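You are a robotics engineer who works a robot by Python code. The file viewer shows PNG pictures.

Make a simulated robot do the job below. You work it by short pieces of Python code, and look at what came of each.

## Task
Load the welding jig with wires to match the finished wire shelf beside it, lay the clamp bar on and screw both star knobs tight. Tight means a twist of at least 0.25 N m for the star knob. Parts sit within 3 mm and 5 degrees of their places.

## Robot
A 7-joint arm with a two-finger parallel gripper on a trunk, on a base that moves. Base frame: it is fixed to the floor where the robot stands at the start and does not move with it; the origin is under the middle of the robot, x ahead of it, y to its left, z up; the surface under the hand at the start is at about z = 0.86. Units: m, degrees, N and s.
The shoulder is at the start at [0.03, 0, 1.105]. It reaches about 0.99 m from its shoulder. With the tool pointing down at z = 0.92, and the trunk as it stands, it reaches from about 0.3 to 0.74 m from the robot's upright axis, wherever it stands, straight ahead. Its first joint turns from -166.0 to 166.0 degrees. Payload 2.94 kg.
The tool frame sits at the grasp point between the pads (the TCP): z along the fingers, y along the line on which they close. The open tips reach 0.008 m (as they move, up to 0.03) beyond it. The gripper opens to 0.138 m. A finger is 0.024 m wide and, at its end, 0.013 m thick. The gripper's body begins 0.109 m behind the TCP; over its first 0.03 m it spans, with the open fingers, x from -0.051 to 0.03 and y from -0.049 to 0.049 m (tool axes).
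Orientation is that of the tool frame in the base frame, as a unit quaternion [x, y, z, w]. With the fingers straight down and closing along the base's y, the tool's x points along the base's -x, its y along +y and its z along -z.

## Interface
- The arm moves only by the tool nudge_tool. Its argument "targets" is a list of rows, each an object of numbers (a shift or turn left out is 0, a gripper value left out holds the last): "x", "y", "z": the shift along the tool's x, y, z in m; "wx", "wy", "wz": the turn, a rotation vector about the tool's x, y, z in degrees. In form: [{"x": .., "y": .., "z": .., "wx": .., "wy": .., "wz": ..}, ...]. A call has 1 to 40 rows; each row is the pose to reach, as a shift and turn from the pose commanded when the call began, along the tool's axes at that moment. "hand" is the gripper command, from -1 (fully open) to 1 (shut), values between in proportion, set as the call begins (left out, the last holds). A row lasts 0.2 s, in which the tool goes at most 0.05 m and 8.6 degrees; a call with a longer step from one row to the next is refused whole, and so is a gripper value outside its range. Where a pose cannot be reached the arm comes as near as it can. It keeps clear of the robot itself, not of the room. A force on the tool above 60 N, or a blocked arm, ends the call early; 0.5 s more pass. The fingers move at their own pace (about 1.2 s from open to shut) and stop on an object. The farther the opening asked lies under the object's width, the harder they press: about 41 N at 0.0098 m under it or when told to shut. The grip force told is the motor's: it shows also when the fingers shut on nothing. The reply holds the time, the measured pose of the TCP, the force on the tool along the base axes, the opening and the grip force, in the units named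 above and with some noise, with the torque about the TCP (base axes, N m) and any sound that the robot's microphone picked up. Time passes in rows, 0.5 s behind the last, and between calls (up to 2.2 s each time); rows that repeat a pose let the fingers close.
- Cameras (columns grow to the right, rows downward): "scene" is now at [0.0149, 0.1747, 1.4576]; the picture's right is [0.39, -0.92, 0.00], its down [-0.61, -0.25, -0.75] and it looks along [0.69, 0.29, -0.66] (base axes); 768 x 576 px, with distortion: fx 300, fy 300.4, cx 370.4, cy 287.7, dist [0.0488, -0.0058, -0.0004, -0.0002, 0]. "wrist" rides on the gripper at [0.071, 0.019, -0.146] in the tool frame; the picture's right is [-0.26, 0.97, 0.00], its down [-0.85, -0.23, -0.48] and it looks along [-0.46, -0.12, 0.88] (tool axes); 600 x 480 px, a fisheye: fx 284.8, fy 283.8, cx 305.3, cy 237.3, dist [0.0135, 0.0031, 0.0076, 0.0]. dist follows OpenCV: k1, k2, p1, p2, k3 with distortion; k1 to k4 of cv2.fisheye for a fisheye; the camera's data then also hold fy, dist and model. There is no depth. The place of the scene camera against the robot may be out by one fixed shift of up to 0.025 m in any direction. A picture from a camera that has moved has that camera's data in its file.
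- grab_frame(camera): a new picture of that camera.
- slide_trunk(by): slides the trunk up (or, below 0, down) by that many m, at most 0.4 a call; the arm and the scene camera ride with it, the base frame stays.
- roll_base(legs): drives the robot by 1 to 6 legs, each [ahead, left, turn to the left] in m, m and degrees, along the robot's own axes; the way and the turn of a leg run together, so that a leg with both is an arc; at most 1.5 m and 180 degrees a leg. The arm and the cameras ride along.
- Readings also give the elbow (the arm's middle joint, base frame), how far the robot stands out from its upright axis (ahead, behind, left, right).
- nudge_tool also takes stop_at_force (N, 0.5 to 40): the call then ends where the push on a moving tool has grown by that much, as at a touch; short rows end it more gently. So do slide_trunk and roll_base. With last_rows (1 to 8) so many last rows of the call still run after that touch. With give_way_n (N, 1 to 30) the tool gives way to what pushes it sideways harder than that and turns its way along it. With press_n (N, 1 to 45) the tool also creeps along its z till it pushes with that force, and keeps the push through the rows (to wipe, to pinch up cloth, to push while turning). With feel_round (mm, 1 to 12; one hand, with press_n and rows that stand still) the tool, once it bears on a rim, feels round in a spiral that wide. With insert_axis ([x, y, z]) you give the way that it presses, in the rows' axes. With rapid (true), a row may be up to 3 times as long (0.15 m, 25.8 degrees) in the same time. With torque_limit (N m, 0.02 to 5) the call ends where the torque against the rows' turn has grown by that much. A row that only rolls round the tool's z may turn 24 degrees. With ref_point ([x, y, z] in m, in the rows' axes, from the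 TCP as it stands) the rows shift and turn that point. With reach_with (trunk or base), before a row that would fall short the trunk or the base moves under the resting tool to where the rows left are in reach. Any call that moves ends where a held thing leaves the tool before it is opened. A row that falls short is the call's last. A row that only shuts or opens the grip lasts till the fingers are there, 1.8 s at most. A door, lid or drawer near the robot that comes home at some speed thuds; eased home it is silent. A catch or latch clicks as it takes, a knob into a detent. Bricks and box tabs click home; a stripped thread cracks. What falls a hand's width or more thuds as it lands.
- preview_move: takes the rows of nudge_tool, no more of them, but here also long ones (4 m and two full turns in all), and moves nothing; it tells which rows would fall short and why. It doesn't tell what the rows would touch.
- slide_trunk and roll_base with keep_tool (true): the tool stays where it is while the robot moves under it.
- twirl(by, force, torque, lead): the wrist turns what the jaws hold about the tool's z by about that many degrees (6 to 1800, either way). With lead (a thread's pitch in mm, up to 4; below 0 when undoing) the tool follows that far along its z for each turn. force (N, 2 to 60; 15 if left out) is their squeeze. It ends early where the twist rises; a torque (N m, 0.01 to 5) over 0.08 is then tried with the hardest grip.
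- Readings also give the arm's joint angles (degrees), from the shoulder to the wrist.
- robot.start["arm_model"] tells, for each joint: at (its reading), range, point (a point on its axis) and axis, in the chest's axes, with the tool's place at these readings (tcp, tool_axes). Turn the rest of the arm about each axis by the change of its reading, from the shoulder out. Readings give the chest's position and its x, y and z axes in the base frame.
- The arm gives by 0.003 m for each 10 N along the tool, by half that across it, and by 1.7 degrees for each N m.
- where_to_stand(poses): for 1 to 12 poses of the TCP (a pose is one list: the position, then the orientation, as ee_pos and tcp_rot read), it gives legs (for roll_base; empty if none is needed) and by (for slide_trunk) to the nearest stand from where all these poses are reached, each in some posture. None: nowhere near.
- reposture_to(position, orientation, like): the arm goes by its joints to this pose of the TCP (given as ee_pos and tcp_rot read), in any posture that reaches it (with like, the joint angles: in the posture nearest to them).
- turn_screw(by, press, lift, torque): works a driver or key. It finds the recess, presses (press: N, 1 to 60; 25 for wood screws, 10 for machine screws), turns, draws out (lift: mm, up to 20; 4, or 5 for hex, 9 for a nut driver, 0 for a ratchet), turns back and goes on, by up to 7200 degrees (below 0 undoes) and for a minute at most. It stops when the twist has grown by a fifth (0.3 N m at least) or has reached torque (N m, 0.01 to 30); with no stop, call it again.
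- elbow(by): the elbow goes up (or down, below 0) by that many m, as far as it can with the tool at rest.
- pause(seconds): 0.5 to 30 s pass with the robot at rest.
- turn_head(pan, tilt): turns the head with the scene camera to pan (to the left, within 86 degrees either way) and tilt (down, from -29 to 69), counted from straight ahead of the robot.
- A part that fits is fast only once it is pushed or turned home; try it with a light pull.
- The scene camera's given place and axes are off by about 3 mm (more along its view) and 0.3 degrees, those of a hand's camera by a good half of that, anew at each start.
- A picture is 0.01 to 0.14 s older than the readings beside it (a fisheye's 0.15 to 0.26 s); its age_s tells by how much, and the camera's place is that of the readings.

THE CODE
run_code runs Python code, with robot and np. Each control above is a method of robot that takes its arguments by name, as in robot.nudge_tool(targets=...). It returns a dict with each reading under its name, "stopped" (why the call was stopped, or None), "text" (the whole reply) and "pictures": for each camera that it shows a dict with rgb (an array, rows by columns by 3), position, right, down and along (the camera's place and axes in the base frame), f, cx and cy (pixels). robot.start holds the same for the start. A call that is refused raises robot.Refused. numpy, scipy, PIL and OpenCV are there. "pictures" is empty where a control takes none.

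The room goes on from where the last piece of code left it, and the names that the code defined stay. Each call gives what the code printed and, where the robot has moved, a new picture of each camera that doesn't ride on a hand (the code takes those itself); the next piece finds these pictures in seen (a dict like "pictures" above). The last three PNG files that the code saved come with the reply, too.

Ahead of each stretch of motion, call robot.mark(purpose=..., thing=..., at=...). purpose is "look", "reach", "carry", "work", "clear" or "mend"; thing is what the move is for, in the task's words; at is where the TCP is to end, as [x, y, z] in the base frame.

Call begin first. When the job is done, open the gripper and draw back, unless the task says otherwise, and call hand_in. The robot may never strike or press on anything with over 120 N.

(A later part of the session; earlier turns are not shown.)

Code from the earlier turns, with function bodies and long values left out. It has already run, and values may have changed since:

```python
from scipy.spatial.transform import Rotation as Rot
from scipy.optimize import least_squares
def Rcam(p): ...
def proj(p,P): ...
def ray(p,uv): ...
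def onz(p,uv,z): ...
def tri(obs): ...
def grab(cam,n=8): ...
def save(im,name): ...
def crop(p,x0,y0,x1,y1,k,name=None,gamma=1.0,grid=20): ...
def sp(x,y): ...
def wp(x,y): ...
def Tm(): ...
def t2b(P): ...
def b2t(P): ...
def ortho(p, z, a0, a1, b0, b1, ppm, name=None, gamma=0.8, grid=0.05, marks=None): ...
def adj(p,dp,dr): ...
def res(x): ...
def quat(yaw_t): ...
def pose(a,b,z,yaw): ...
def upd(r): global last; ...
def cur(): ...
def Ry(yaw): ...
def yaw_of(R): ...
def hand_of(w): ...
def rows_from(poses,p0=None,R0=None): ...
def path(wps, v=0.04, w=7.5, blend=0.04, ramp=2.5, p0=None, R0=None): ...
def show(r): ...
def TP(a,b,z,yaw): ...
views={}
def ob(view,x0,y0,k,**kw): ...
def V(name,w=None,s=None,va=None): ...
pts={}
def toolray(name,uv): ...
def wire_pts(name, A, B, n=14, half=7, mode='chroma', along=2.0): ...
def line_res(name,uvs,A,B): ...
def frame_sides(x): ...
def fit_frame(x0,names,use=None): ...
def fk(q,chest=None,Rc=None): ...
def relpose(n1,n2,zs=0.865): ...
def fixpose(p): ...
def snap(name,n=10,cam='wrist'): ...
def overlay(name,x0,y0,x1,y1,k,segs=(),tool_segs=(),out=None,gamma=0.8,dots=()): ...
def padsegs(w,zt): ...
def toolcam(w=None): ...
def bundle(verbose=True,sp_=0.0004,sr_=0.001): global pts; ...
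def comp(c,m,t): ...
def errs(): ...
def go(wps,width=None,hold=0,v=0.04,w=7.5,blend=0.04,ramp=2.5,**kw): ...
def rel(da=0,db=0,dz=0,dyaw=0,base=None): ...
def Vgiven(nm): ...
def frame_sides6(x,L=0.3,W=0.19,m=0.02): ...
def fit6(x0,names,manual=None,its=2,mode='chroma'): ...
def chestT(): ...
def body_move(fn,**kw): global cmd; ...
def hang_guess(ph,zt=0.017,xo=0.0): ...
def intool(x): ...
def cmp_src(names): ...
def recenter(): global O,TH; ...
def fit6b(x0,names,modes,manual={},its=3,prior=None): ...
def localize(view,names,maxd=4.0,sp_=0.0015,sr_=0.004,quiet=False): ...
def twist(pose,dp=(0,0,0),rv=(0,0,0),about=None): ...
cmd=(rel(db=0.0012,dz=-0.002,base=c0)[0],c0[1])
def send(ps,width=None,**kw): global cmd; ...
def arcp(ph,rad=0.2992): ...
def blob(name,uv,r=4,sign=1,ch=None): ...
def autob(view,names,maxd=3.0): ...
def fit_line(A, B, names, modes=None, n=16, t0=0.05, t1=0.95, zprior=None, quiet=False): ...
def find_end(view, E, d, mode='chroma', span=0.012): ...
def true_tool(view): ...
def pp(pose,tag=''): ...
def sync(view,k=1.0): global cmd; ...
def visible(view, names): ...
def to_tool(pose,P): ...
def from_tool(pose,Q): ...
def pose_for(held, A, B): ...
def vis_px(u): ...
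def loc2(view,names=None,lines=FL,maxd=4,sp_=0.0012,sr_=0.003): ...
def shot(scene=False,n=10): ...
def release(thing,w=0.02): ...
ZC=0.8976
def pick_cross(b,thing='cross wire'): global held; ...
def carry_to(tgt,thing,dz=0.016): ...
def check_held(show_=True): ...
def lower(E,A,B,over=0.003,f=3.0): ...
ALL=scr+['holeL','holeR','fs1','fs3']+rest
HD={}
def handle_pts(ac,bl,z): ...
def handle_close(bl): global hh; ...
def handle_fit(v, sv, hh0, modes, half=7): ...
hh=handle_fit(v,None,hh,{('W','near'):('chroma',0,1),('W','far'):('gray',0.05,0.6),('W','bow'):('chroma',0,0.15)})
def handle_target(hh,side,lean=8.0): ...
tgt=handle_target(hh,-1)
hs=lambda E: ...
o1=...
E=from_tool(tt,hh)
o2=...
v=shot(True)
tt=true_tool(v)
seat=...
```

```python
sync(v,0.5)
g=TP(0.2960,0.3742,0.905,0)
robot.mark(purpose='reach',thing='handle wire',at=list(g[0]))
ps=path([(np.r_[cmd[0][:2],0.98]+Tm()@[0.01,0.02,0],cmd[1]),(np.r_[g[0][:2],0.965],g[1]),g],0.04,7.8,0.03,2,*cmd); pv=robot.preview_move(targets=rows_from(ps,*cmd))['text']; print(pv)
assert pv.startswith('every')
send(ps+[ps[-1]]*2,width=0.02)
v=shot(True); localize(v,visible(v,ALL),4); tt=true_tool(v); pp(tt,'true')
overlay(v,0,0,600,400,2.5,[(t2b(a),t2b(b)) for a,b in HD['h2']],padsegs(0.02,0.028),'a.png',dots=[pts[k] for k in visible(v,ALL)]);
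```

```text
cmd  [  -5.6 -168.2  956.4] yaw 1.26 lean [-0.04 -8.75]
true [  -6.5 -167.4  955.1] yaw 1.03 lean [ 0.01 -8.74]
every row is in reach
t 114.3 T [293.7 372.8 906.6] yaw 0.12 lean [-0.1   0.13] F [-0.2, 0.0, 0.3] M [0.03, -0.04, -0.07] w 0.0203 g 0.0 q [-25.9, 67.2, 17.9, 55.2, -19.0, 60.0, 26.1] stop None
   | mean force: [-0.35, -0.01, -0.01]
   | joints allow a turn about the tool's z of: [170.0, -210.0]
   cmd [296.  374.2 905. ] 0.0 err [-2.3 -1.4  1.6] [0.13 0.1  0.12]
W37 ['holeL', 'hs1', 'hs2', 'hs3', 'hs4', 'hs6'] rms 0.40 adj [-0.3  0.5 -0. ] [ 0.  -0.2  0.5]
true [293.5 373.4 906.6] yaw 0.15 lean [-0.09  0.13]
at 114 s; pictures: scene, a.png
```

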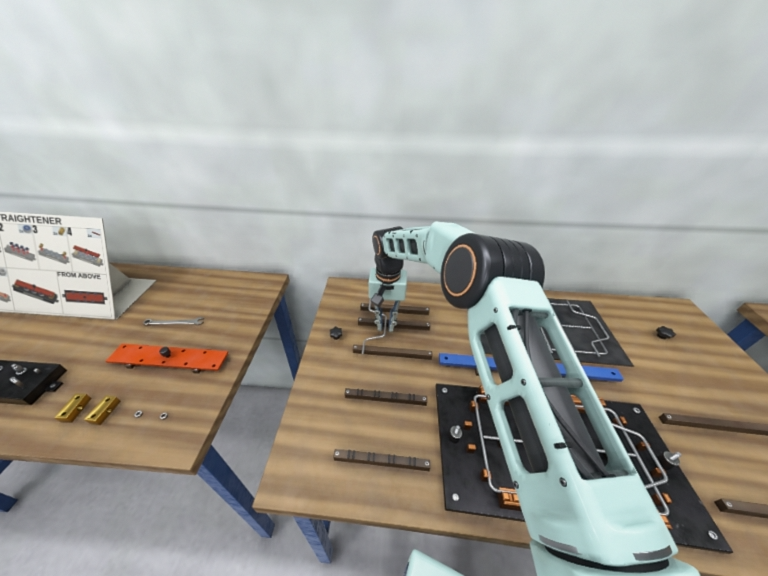

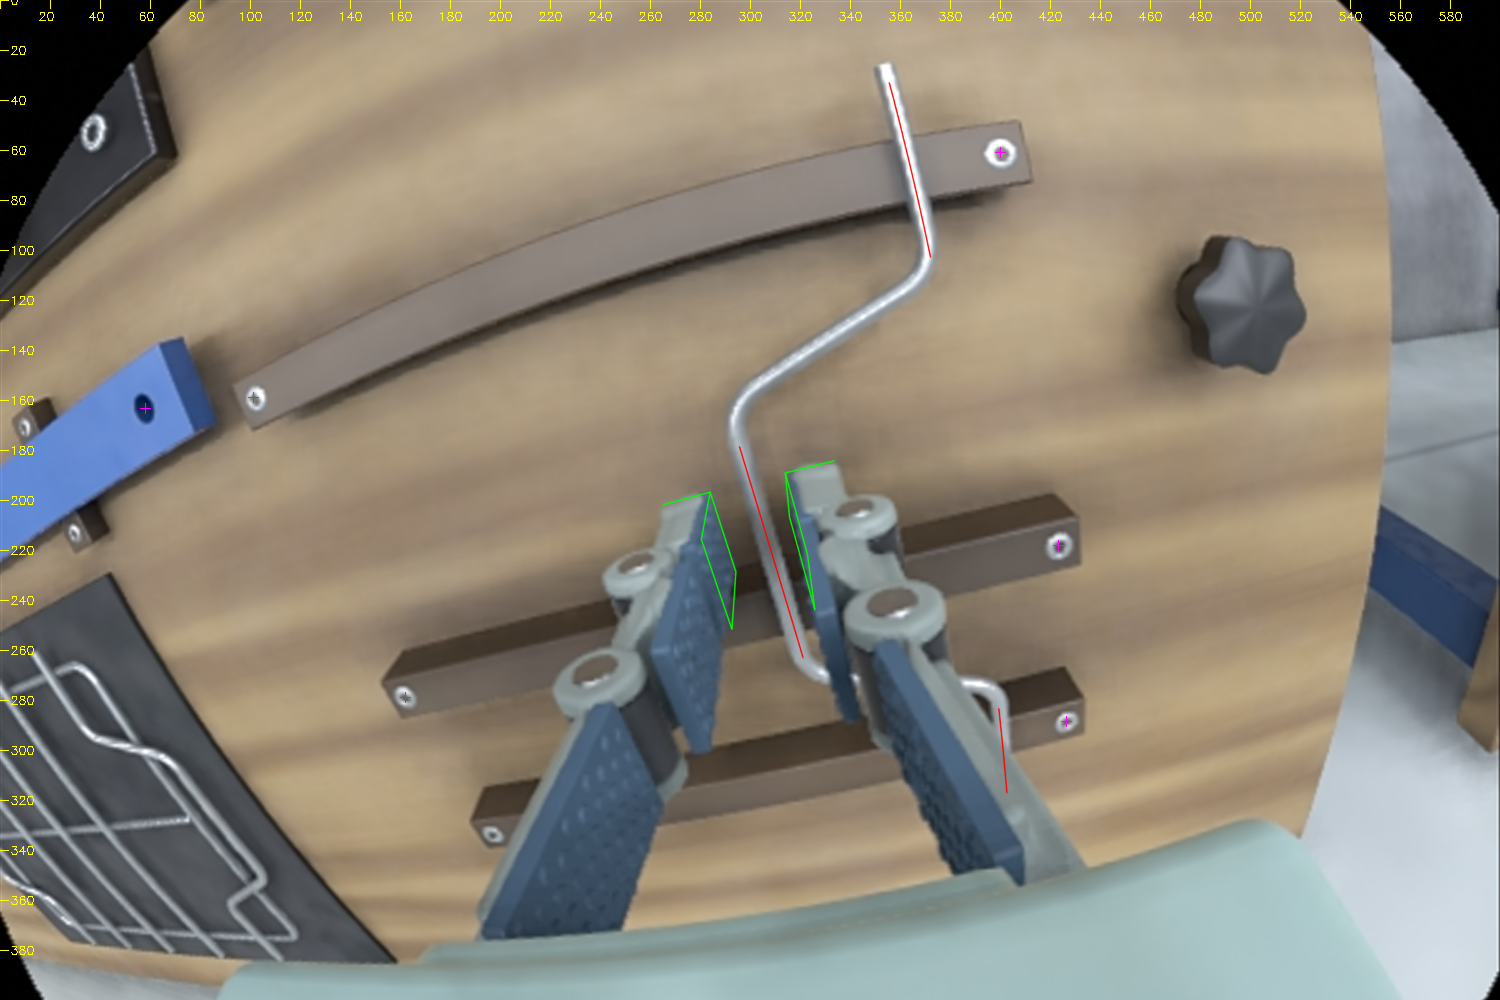

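```python
send([rel(da=0.0008,db=0.0013,dz=-0.0011)],width=0.016)
send([cmd]*4,hand=1.0)
v,tt,bw,lg,e=handle_close(0.4296)
hh=handle_fit(v,None,hh,{('W','near'):('chroma',0,1),('W','far'):('gray',0.05,0.6),('W','bow'):('chroma',0,0.15)}); hh[:,0]+=0.0007; print((hh*1000).round(1))
overlay(v,260,0,440,340,4.5,hs(from_tool(tt,hh)),padsegs(0.0046,0.027),'a.png');
tgt=handle_target(hh,1); pp(tgt,'target')
for sgn in (1,-1):
    up=(np.r_[cmd[0][:2],0.975],cmd[1]); over=(np.r_[tgt[0][:2],0.985],tgt[1]); hov=(tgt[0]+[0,0,0.015],tgt[1])
    mid=((up[0]+over[0])/2,Ry(sgn*90))
    ps=path([up,mid,over,hov],0.035,8.0,0.03,2,*cmd); print(sgn,len(ps),robot.preview_move(targets=rows_from(ps,*cmd))['text'])
print(rows_from(ps,*cmd)[-3:])
```

```text
t 115.0 T [296.1 374.9 904.5] yaw 0.12 lean [0.02 0.11] F [0.3, 0.2, -0.4] M [0.01, -0.01, 0.03] w 0.016 g 0.0 q [-26.2, 67.6, 17.9, 54.6, -19.0, 60.3, 26.2] stop None
   | joints allow a turn about the tool's z of: [170.0, -210.0]
   cmd [296.8 375.5 903.9] 0.0 err [-0.7 -0.6  0.6] [ 0.11 -0.02  0.12]
t 116.4 T [296.1 375.  904.4] yaw 0.12 lean [0.02 0.11] F [0.0, 0.6, 0.3] M [0.0, 0.0, 0.01] w 0.0047 g 39.0 q [-26.2, 67.6, 17.9, 54.6, -19.0, 60.2, 26.2] stop None
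   | mean force: [-0.17, 0.23, -0.05]
   | joints allow a turn about the tool's z of: [170.0, -210.0]
   cmd [296.8 375.5 903.9] 0.0 err [-0.7 -0.5  0.5] [ 0.11 -0.02  0.12]
W38 ['holeL', 'hs1', 'hs2', 'hs3', 'hs4', 'hs6'] rms 0.38 adj [-1.7 -0.   1. ] [ 0.  -0.2  0. ]
true [294.5 375.  905.4] yaw 0.12 lean [0.03 0.11]
line [269.  375.1 883.8] [289.  374.8 883.8] {'W38': (6, 0.02)}
line [191.2 431.2 883.8] [233.  430.8 883.8] {'W38': (8, 0.12)}
near end [0.18976266 0.43118857 0.8838    ]
[[ 103.1   54.8   21.6]
 [-116.4   54.3   21.7]
 [  25.5   -0.4   21.6]
 [ -38.5   -0.5   21.6]
 [  61.3   54.7   21.7]
 [ -74.7   54.4   21.7]]
{('W38', 'near'): (8, 0.02), ('W38', 'far'): (7, -0.03), ('W38', 'bow'): (8, -0.01)} shift [-0.   0.1 -0. ] turn [-1.58 -0.    0.73]
[[ 103.1   56.2   20.1]
 [-116.4   53.    20.2]
 [  26.2    0.1   21.6]
 [ -37.8   -0.8   21.6]
 [  61.3   55.6   20.1]
 [ -74.6   53.6   20.2]]
target [  5.9 170.6 926.5] yaw -179.14 lean [-0.04  9.42]
1 28 every row is in reach
-1 28 every row is in reach
[{'x': 0.28962065006507287, 'y': -0.20392215882675158, 'z': -0.06820432548093491, 'wx': -0.047676692952759024, 'wy': 14.606352766468639, 'wz': 177.74190709216404}, {'x': 0.29094339342607545, 'y': -0.204853503610657, 'z': -0.04614573310025605, 'wx': -0.0482365546554693, 'wy': 14.777873419932066, 'wz': 178.5418846375534}, {'x': 0.29094339342607545, 'y': -0.204853503610657, 'z': -0.03759031692127246, 'wx': -0.0482365546554693, 'wy': 14.777873419932066, 'wz': 178.5418846375534}]
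at 116 s; pictures: scene, a.png
```

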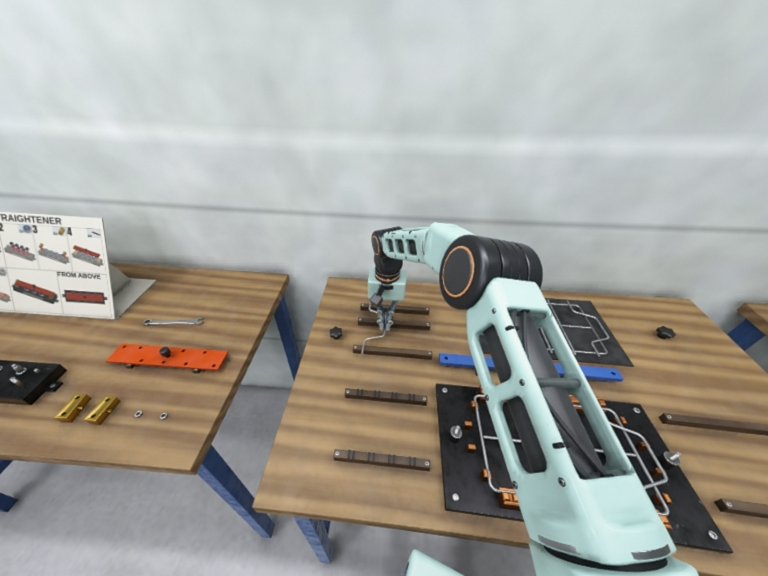

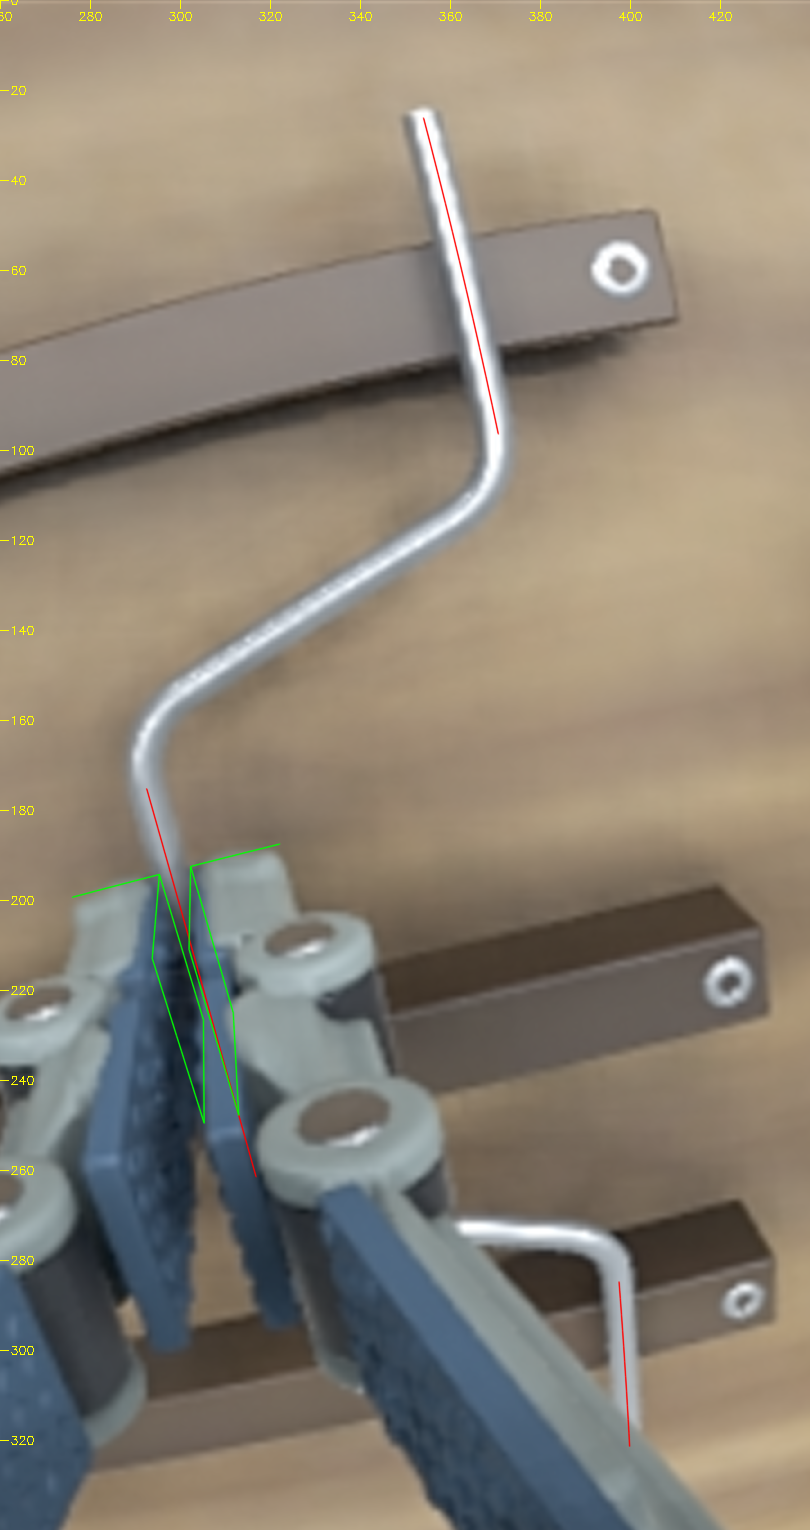

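```python
hh[[0,1,4,5],2]=0.021
tgt=handle_target(hh,1); pp(tgt,'target')
robot.mark(purpose='carry',thing='handle wire',at=list(tgt[0]))
up=(np.r_[cmd[0][:2],0.975],cmd[1]); over=(np.r_[tgt[0][:2],0.985],tgt[1]); hov=(tgt[0]+[0,0,0.015],tgt[1])
mid=((up[0]+over[0])/2,Ry(90))
ps=path([up,mid,over,hov],0.035,8.0,0.03,2,*cmd); pv=robot.preview_move(targets=rows_from(ps,*cmd))['text']; assert pv.startswith('every'),pv
send(ps+[ps[-1]]*3)
v=shot(True); loc2(v); tt=true_tool(v); pp(tt,'true'); E=from_tool(tt,hh); print((E*1000).round(1))
overlay(v,0,0,600,400,2.5,hs(E),(),'a.png',dots=[pts[k] for k in visible(v,ALL)]);
overlay('S'+v[1:],430,370,590,520,8,hs(E),(),'b.png');
ortho(V(v),0.9005,0.085,0.125,0.05,0.14,11000,'c.png',grid=0.005,marks=[(0.11,0.12),(0.10,0.12),(0.10,0.09),(0.10,0.06)]);
```

```text
target [  5.8 171.  926.5] yaw -179.14 lean [-0.    8.57]
t 122.7 T [  6.7 168.3 943.1] yaw -179.14 lean [-0.32  8.47] F [1.0, 0.6, -0.8] M [-0.01, 0.0, -0.02] w 0.0047 g 38.9 q [44.5, 46.1, 62.2, 132.9, -56.9, 38.0, -137.9] stop None
   | mean force: [-0.12, 0.09, -0.58]
   | joints allow a turn about the tool's z of: [360.0, -40.0]
   cmd [  5.8 171.  941.5] -179.14 err [ 0.8 -2.6  1.6] [-0.1   0.31  0.05]
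W39 ['scrBL', 'ws2', 'ws3', 'ws4', 'hs2'] rms 0.34 {'front': (15, -0.1), 'back': (13, -0.46), 'left': (9, 0.1)} adj [-0.4  0.  -0.5] [ 3.5 -2.5  4.7]
true [  6.4 168.5 942.6] yaw -178.85 lean [-0.22  8.67]
[[ 110.5  118.2  913.2]
 [-109.   117.   913.9]
 [  32.5  172.2  921.2]
 [ -31.5  171.8  921.4]
 [  68.8  117.9  913.4]
 [ -67.2  117.2  913.8]]
at 123 s; pictures: scene, a.png, b.png, c.png
```

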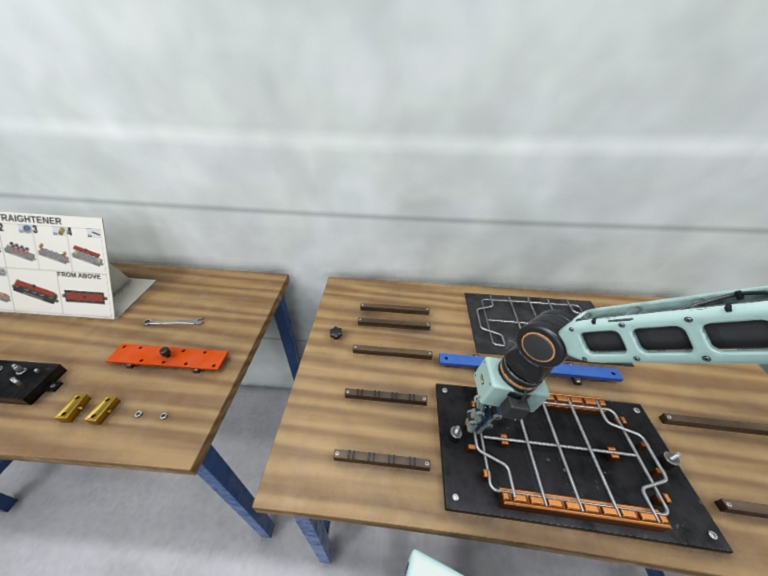

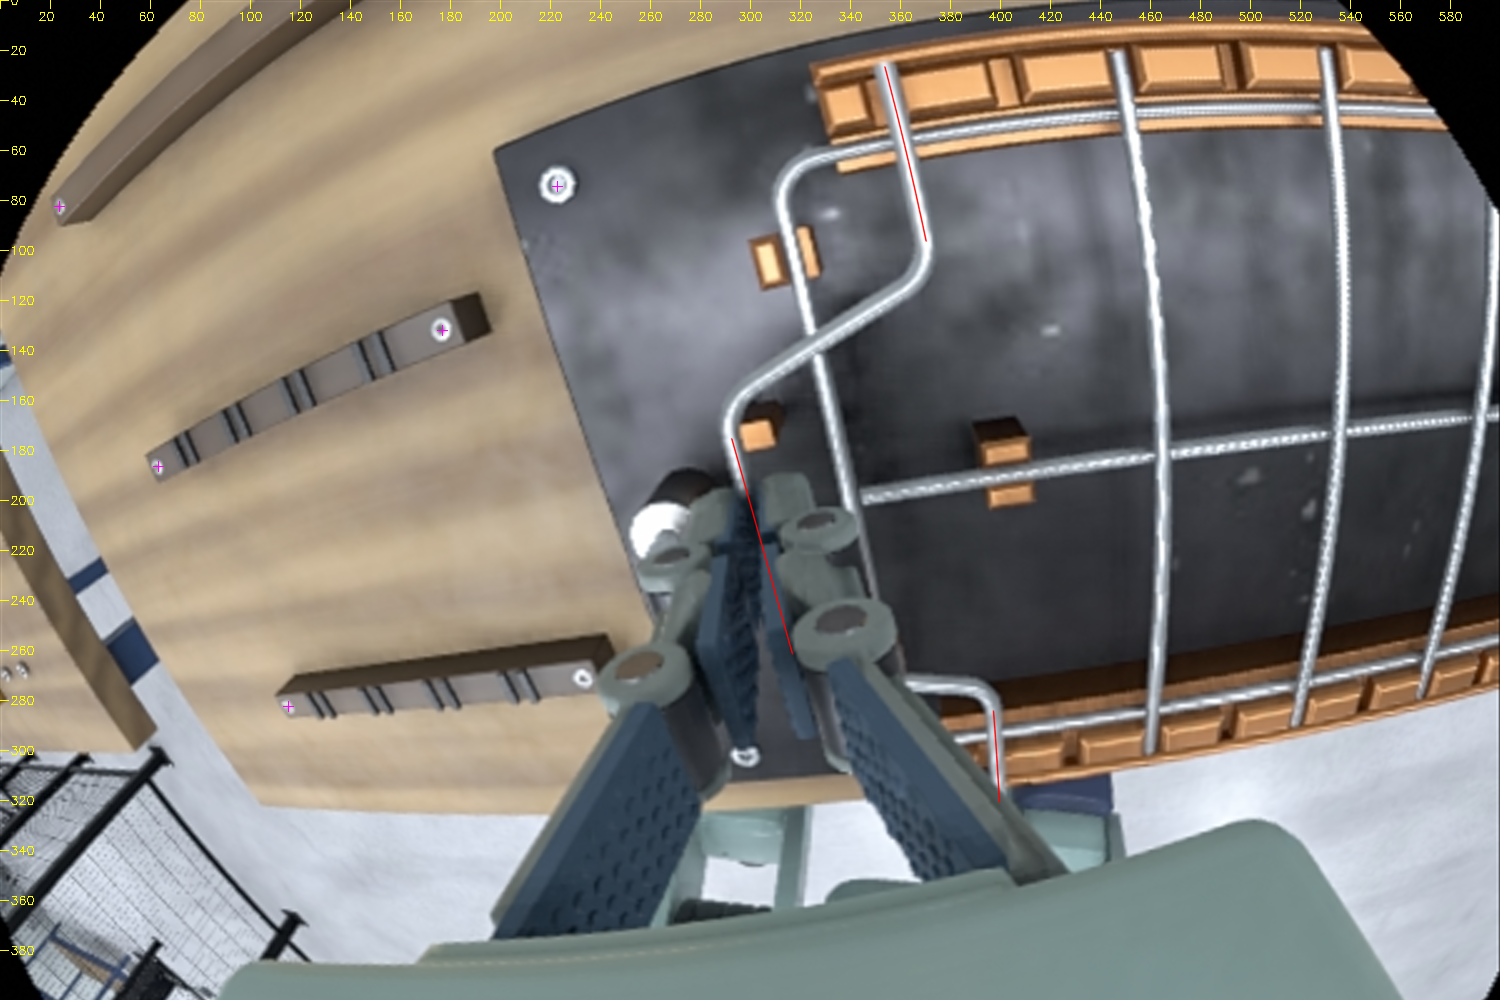

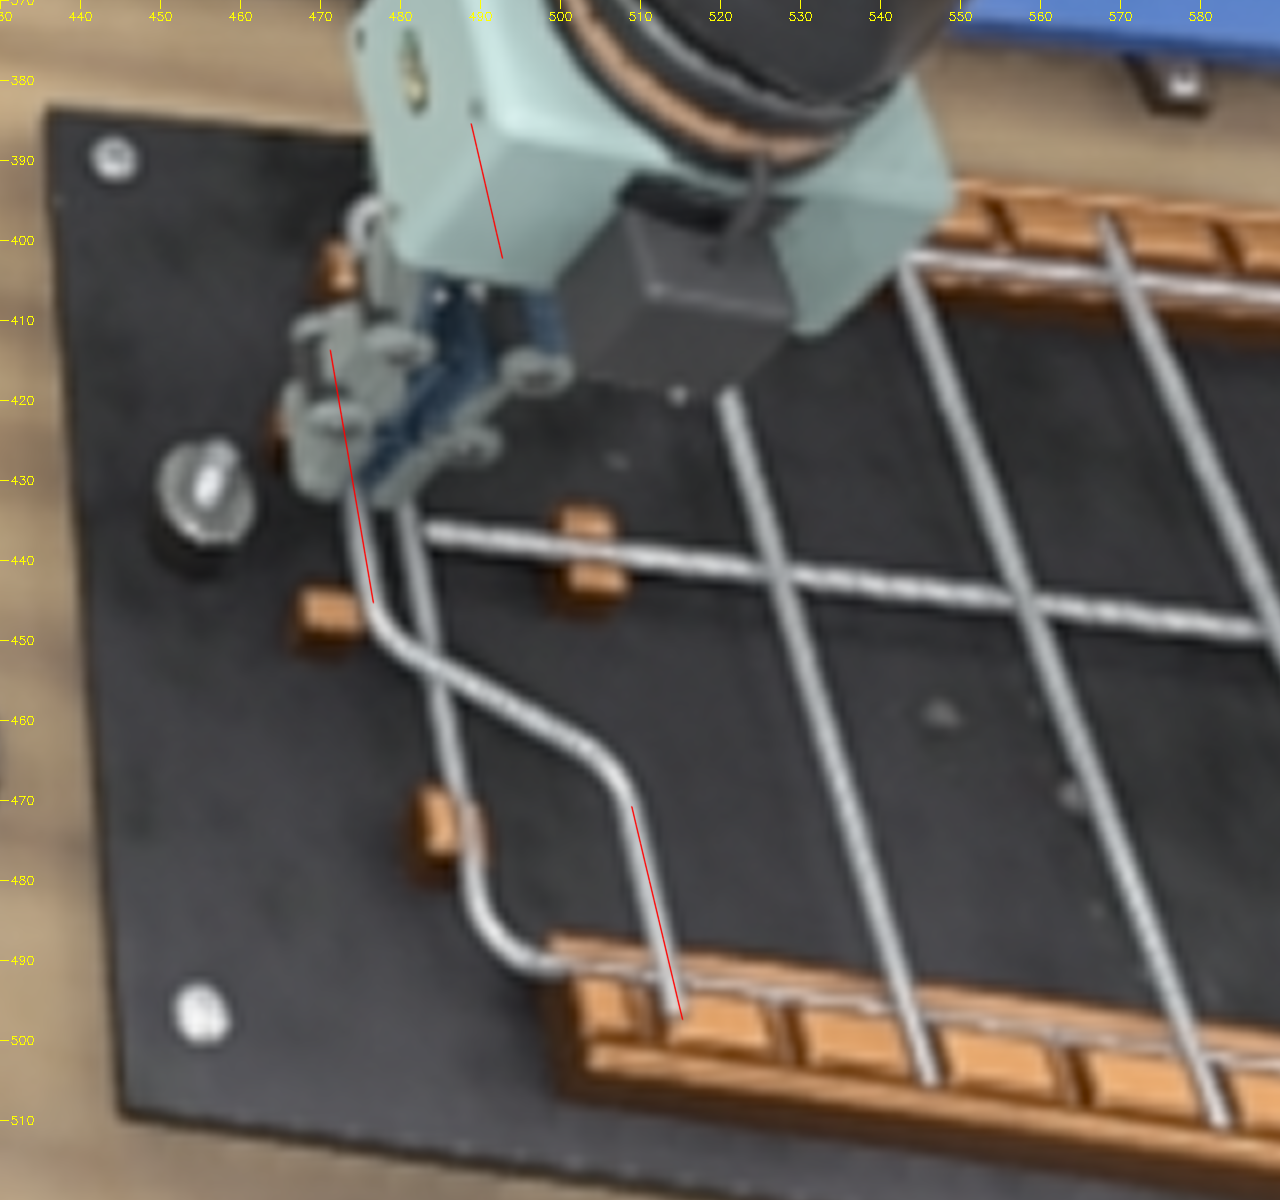

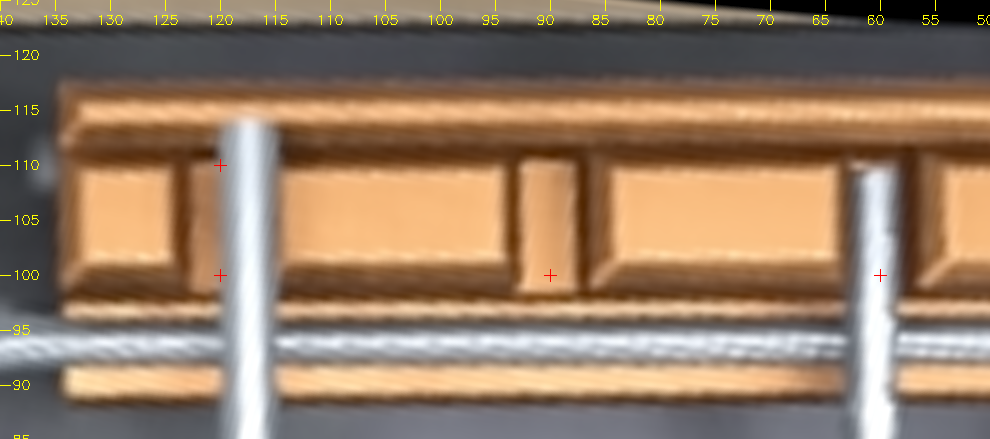

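```python
lower(E[:2],[0.1096,0.1195,ZC],[-0.1099,0.1195,ZC],over=0.0006)
v=shot(True); loc2(v); tt=true_tool(v); pp(tt,'true'); E=from_tool(tt,hh); print((E*1000).round(1))
ortho(V(v),ZC,0.085,0.125,0.05,0.14,11000,'c.png',grid=0.005,marks=[(0.11,0.12),(0.10,0.12),(0.10,0.09),(0.10,0.06)]);
seat=[(t2b([s*0.10975,0.12,ZC]),t2b([s*0.068,0.12,ZC])) for s in (-1,1)]
overlay(v,240,0,480,360,4,seat,(),'a.png');
overlay('S'+v[1:],430,370,590,520,8,seat,(),'b.png');
```

```text
correction [ -0.9   1.9 -16. ] [ 0.   -0.17 -0.31]
t 124.3 T [  3.8 172.  926.6] yaw -179.46 lean [0.32 8.72] F [0.7, -0.7, 0.2] M [-0.03, 0.02, -0.04] w 0.0047 g 38.6 q [42.1, 47.3, 59.1, 133.8, -61.4, 35.3, -133.5] stop None
   | joints allow a turn about the tool's z of: [360.0, -50.0]
   cmd [  5.1 172.9 925. ] -179.43 err [-1.3 -0.9  1.6] [ 0.16 -0.11 -0.04]
W40 ['scrBL', 'ws2', 'ws3', 'ws4'] rms 0.33 {'front': (14, 0.04), 'back': (11, -0.62), 'left': (6, 0.09)} adj [0.1 0.7 0.6] [-0.8  1.4  4. ]
true [  3.6 172.3 927.3] yaw -179.24 lean [0.21 8.68]
[[ 107.4  121.2  898.6]
 [-112.1  121.7  897.9]
 [  29.8  175.8  906.1]
 [ -34.2  175.9  905.9]
 [  65.7  121.3  898.5]
 [ -70.3  121.6  898. ]]
at 124 s; pictures: scene, c.png, a.png, b.png
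```

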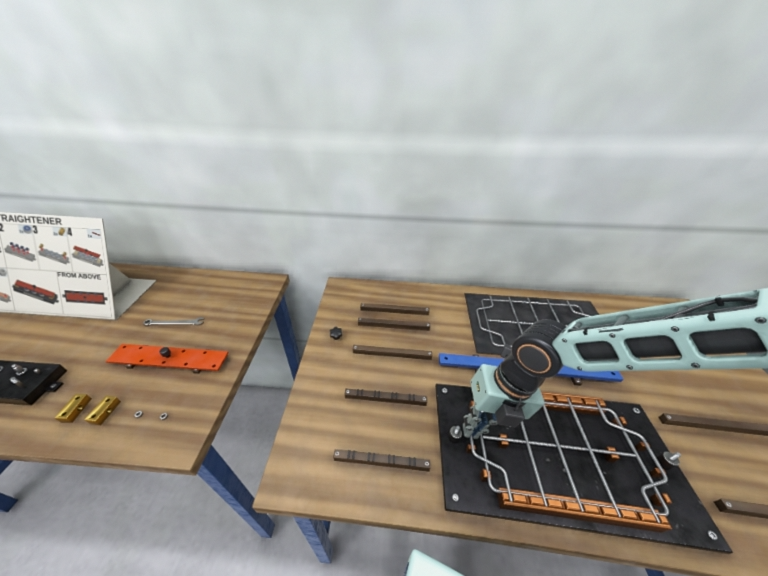

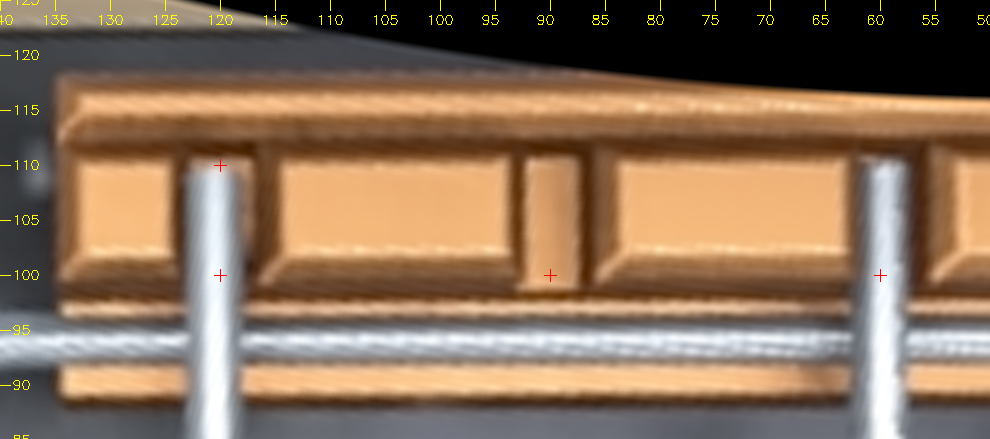

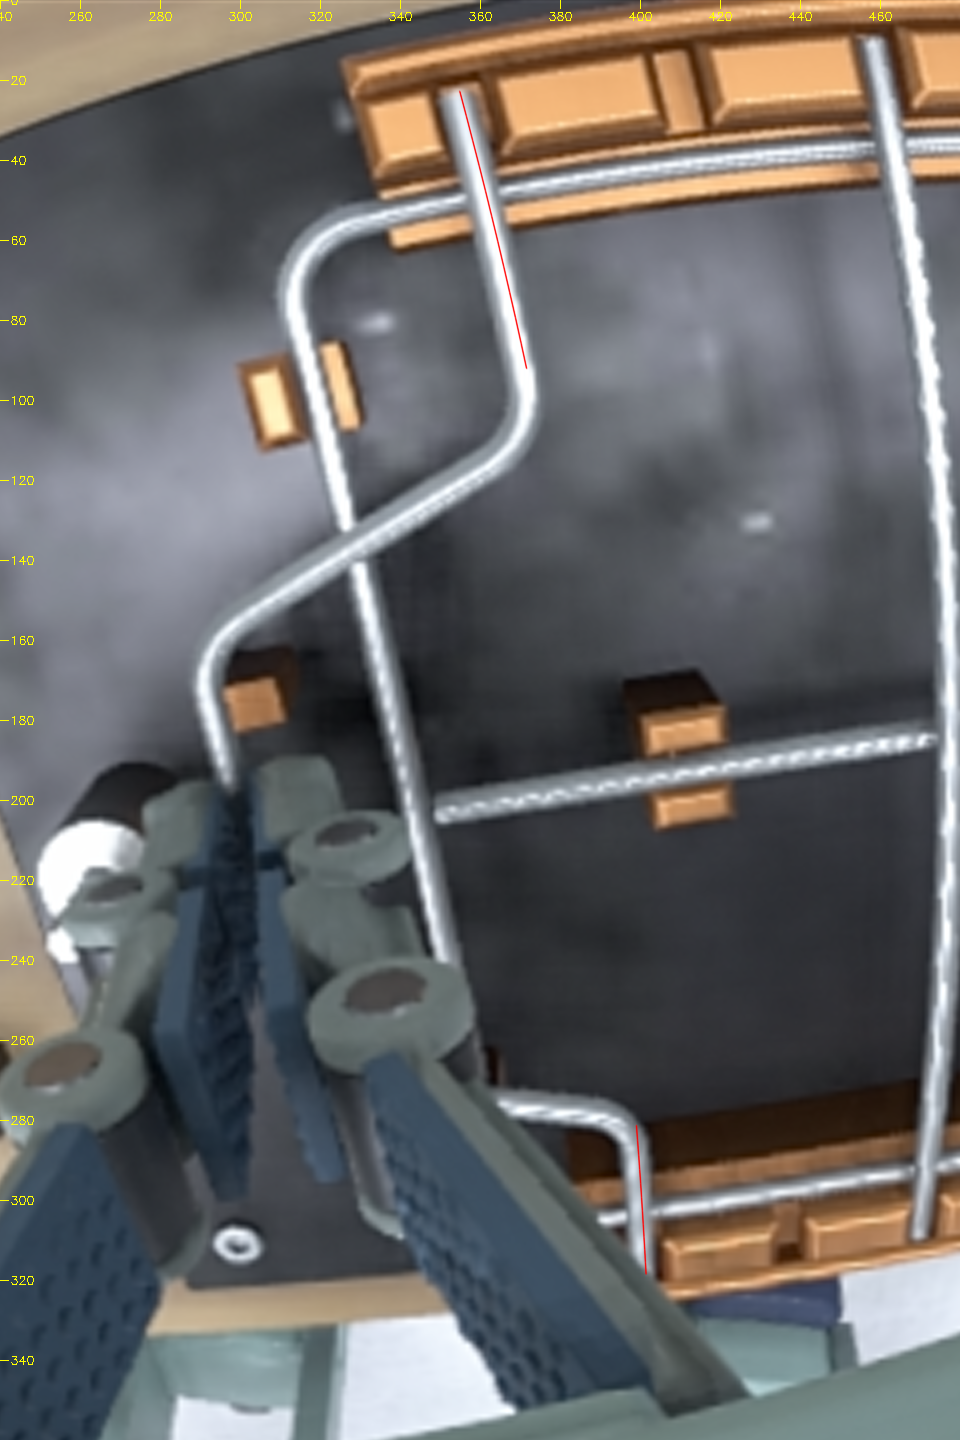

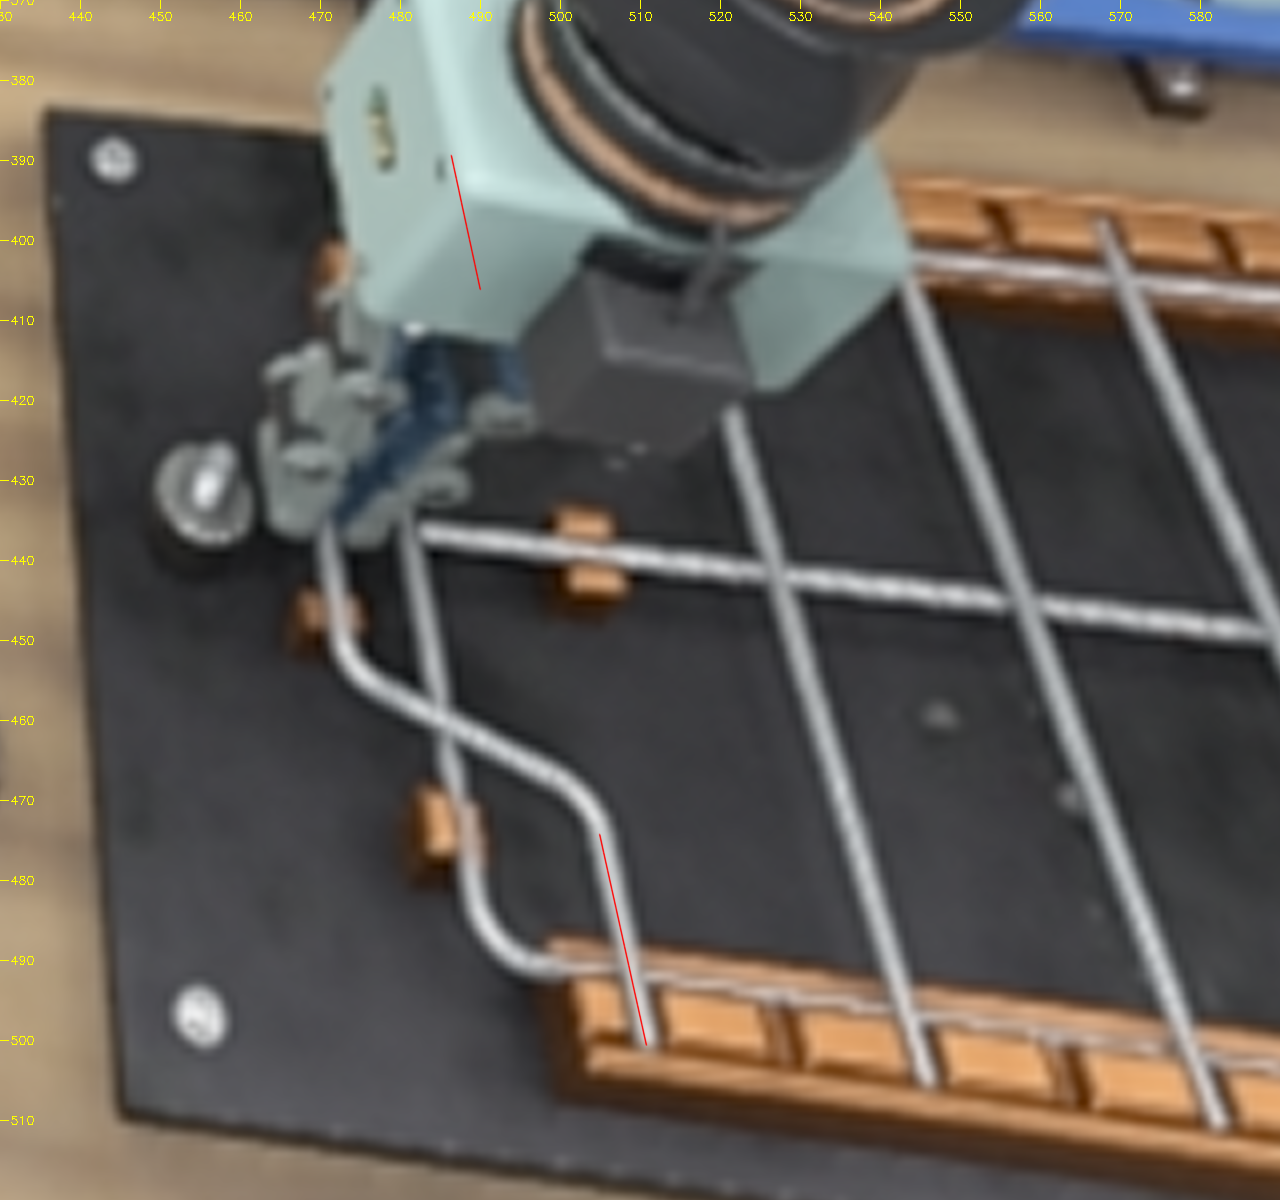

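```python
send([rel(da=0.0018,db=-0.0012,dz=-0.0005)]*2)
v=shot(True); loc2(v); tt=true_tool(v); pp(tt,'true'); E=from_tool(tt,hh); print((E*1000).round(1))
ortho(V(v),ZC,0.085,0.125,0.05,0.14,11000,'c.png',grid=0.005,marks=[(0.11,0.12),(0.10,0.12),(0.10,0.09),(0.10,0.06)]);
overlay('S'+v[1:],460,430,560,520,10,seat,(),'b.png');
```

```text
t 124.9 T [  5.5 171.3 927.1] yaw -179.46 lean [0.32 8.72] F [0.6, -0.7, -1.0] M [0.0, 0.02, 0.0] w 0.0047 g 39.1 q [42.3, 47.5, 59.0, 133.5, -61.4, 35.4, -133.9] stop None
   | joints allow a turn about the tool's z of: [360.0, -50.0]
   cmd [  6.9 171.7 924.5] -179.43 err [-1.4 -0.4  2.6] [ 0.16 -0.11 -0.04]
W41 ['scrBL', 'ws2', 'ws3', 'ws4'] rms 0.33 {'front': (13, -0.07), 'back': (11, -0.53), 'left': (5, 0.11)} adj [-0.5  0.4 -1.1] [0.1 0.8 3.8]
true [  4.7 171.4 926.1] yaw -179.25 lean [0.25 8.73]
[[ 108.6  120.3  897.4]
 [-110.9  120.8  896.5]
 [  31.   174.9  904.9]
 [ -33.   175.   904.6]
 [  66.9  120.4  897.2]
 [ -69.1  120.7  896.7]]
at 125 s; pictures: scene, c.png, b.png
```

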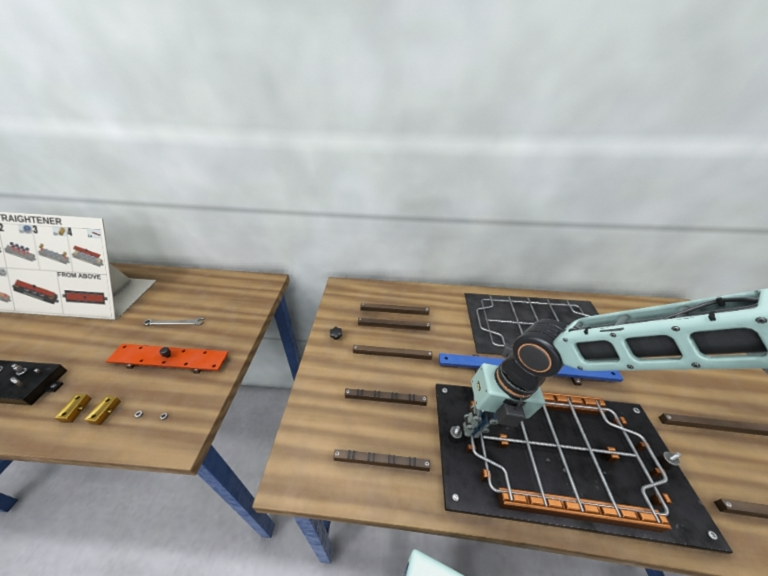

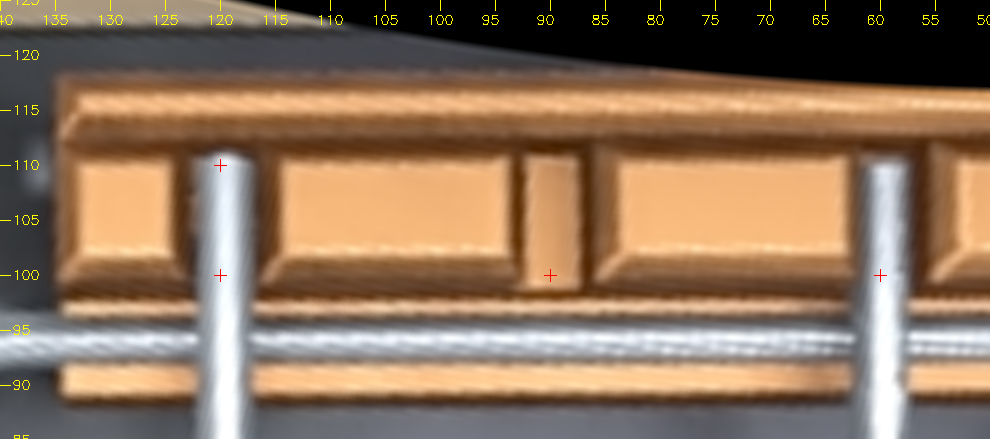

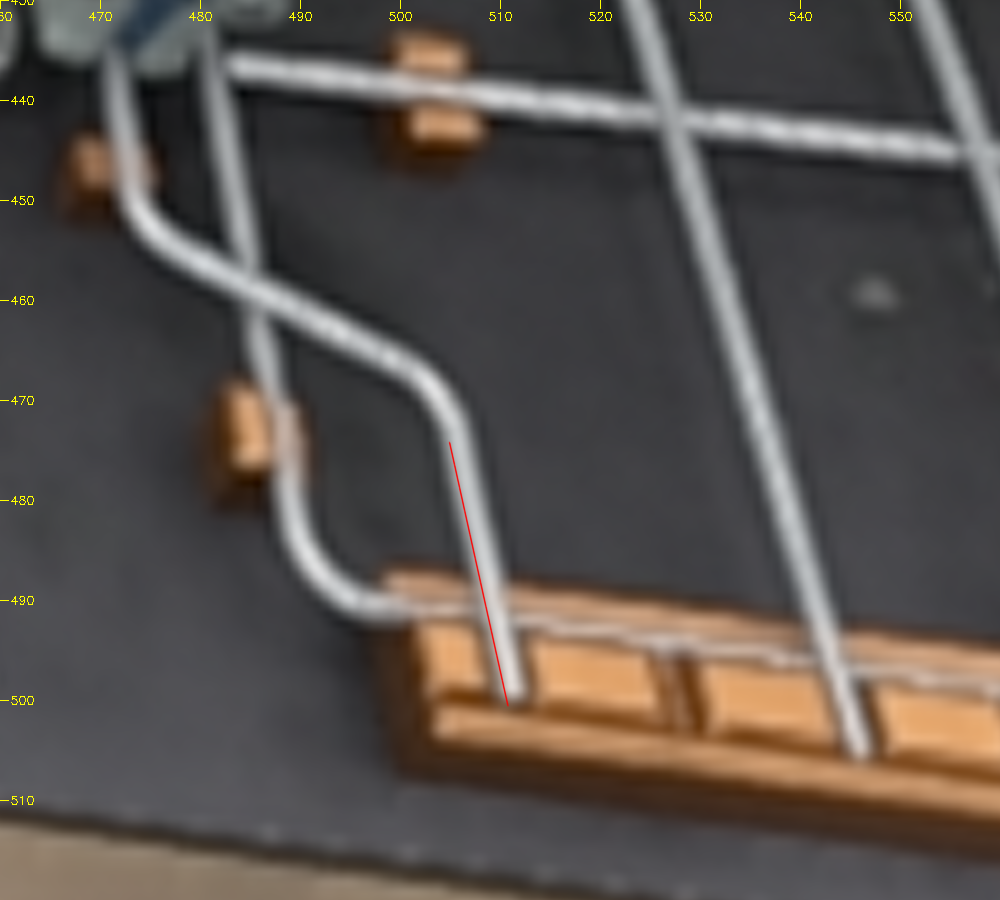

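```python
release('handle wire',0.012)
go([rel(db=-0.005,dz=0.035)],v=0.02,ramp=1,hold=2)
v=shot(True); loc2(v); tt=true_tool(v); pp(tt,'true')
seat=[(t2b([s*0.10975,0.12,ZC]),t2b([s*0.068,0.12,ZC])) for s in (-1,1)]+[(t2b([-0.032,0.175,ZC]),t2b([0.032,0.175,ZC]))]+[(t2b([-0.10975,b,ZC]),t2b([0.10975,b,ZC])) for b in(-0.06,0,0.06)]
overlay(v,200,0,600,360,3.5,seat,(),'a.png');
overlay('S'+v[1:],430,370,690,530,6,seat,(),'b.png');
a=crop(views['W32'],50,65,200,195,6,None,0.8,10); b=crop(views['W37'],0,120,100,250,6,None,0.8,10); c=crop(views['W20'],0,50,110,180,6,None,0.8,10)
save(np.hstack([a,b]),'c.png')
```

```text
t 125.7 T [  5.6 171.2 927.1] yaw -179.46 lean [0.32 8.72] F [0.3, 0.0, -0.3] M [-0.01, -0.01, 0.03] w 0.0121 g 0.1 q [42.3, 47.5, 59.0, 133.5, -61.4, 35.4, -133.9] stop None
   | mean force: [-0.06, -0.16, -0.32]
   | joints allow a turn about the tool's z of: [360.0, -50.0]
   cmd [  6.9 171.7 924.5] -179.43 err [-1.4 -0.4  2.6] [ 0.16 -0.11 -0.04]
t 126.8 T [  6.6 165.6 959.9] yaw -179.57 lean [0.43 8.6 ] F [0.8, -0.2, 0.4] M [-0.01, -0.05, 0.02] w 0.0121 g 0.3 q [47.8, 44.9, 65.9, 133.3, -54.9, 39.6, -139.1] stop None
   | mean force: [0.22, -0.07, 0.32]
   | joints allow a turn about the tool's z of: [360.0, -40.0]
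   cmd [  6.9 166.7 959.5] -179.43 err [-0.3 -1.1  0.4] [ 0.03 -0.2  -0.16]
W42 ['scrBL', 'ws2', 'ws3', 'ws4', 'hs2'] rms 0.29 {'front': (17, -0.13), 'back': (16, -0.41), 'left': (9, 0.07)} adj [-0.3  0.  -0.3] [ 2.4 -0.1  4.3]
true [  6.2 165.7 959.7] yaw -179.32 lean [0.4  8.73]
at 127 s; pictures: scene, a.png, b.png, c.png
```

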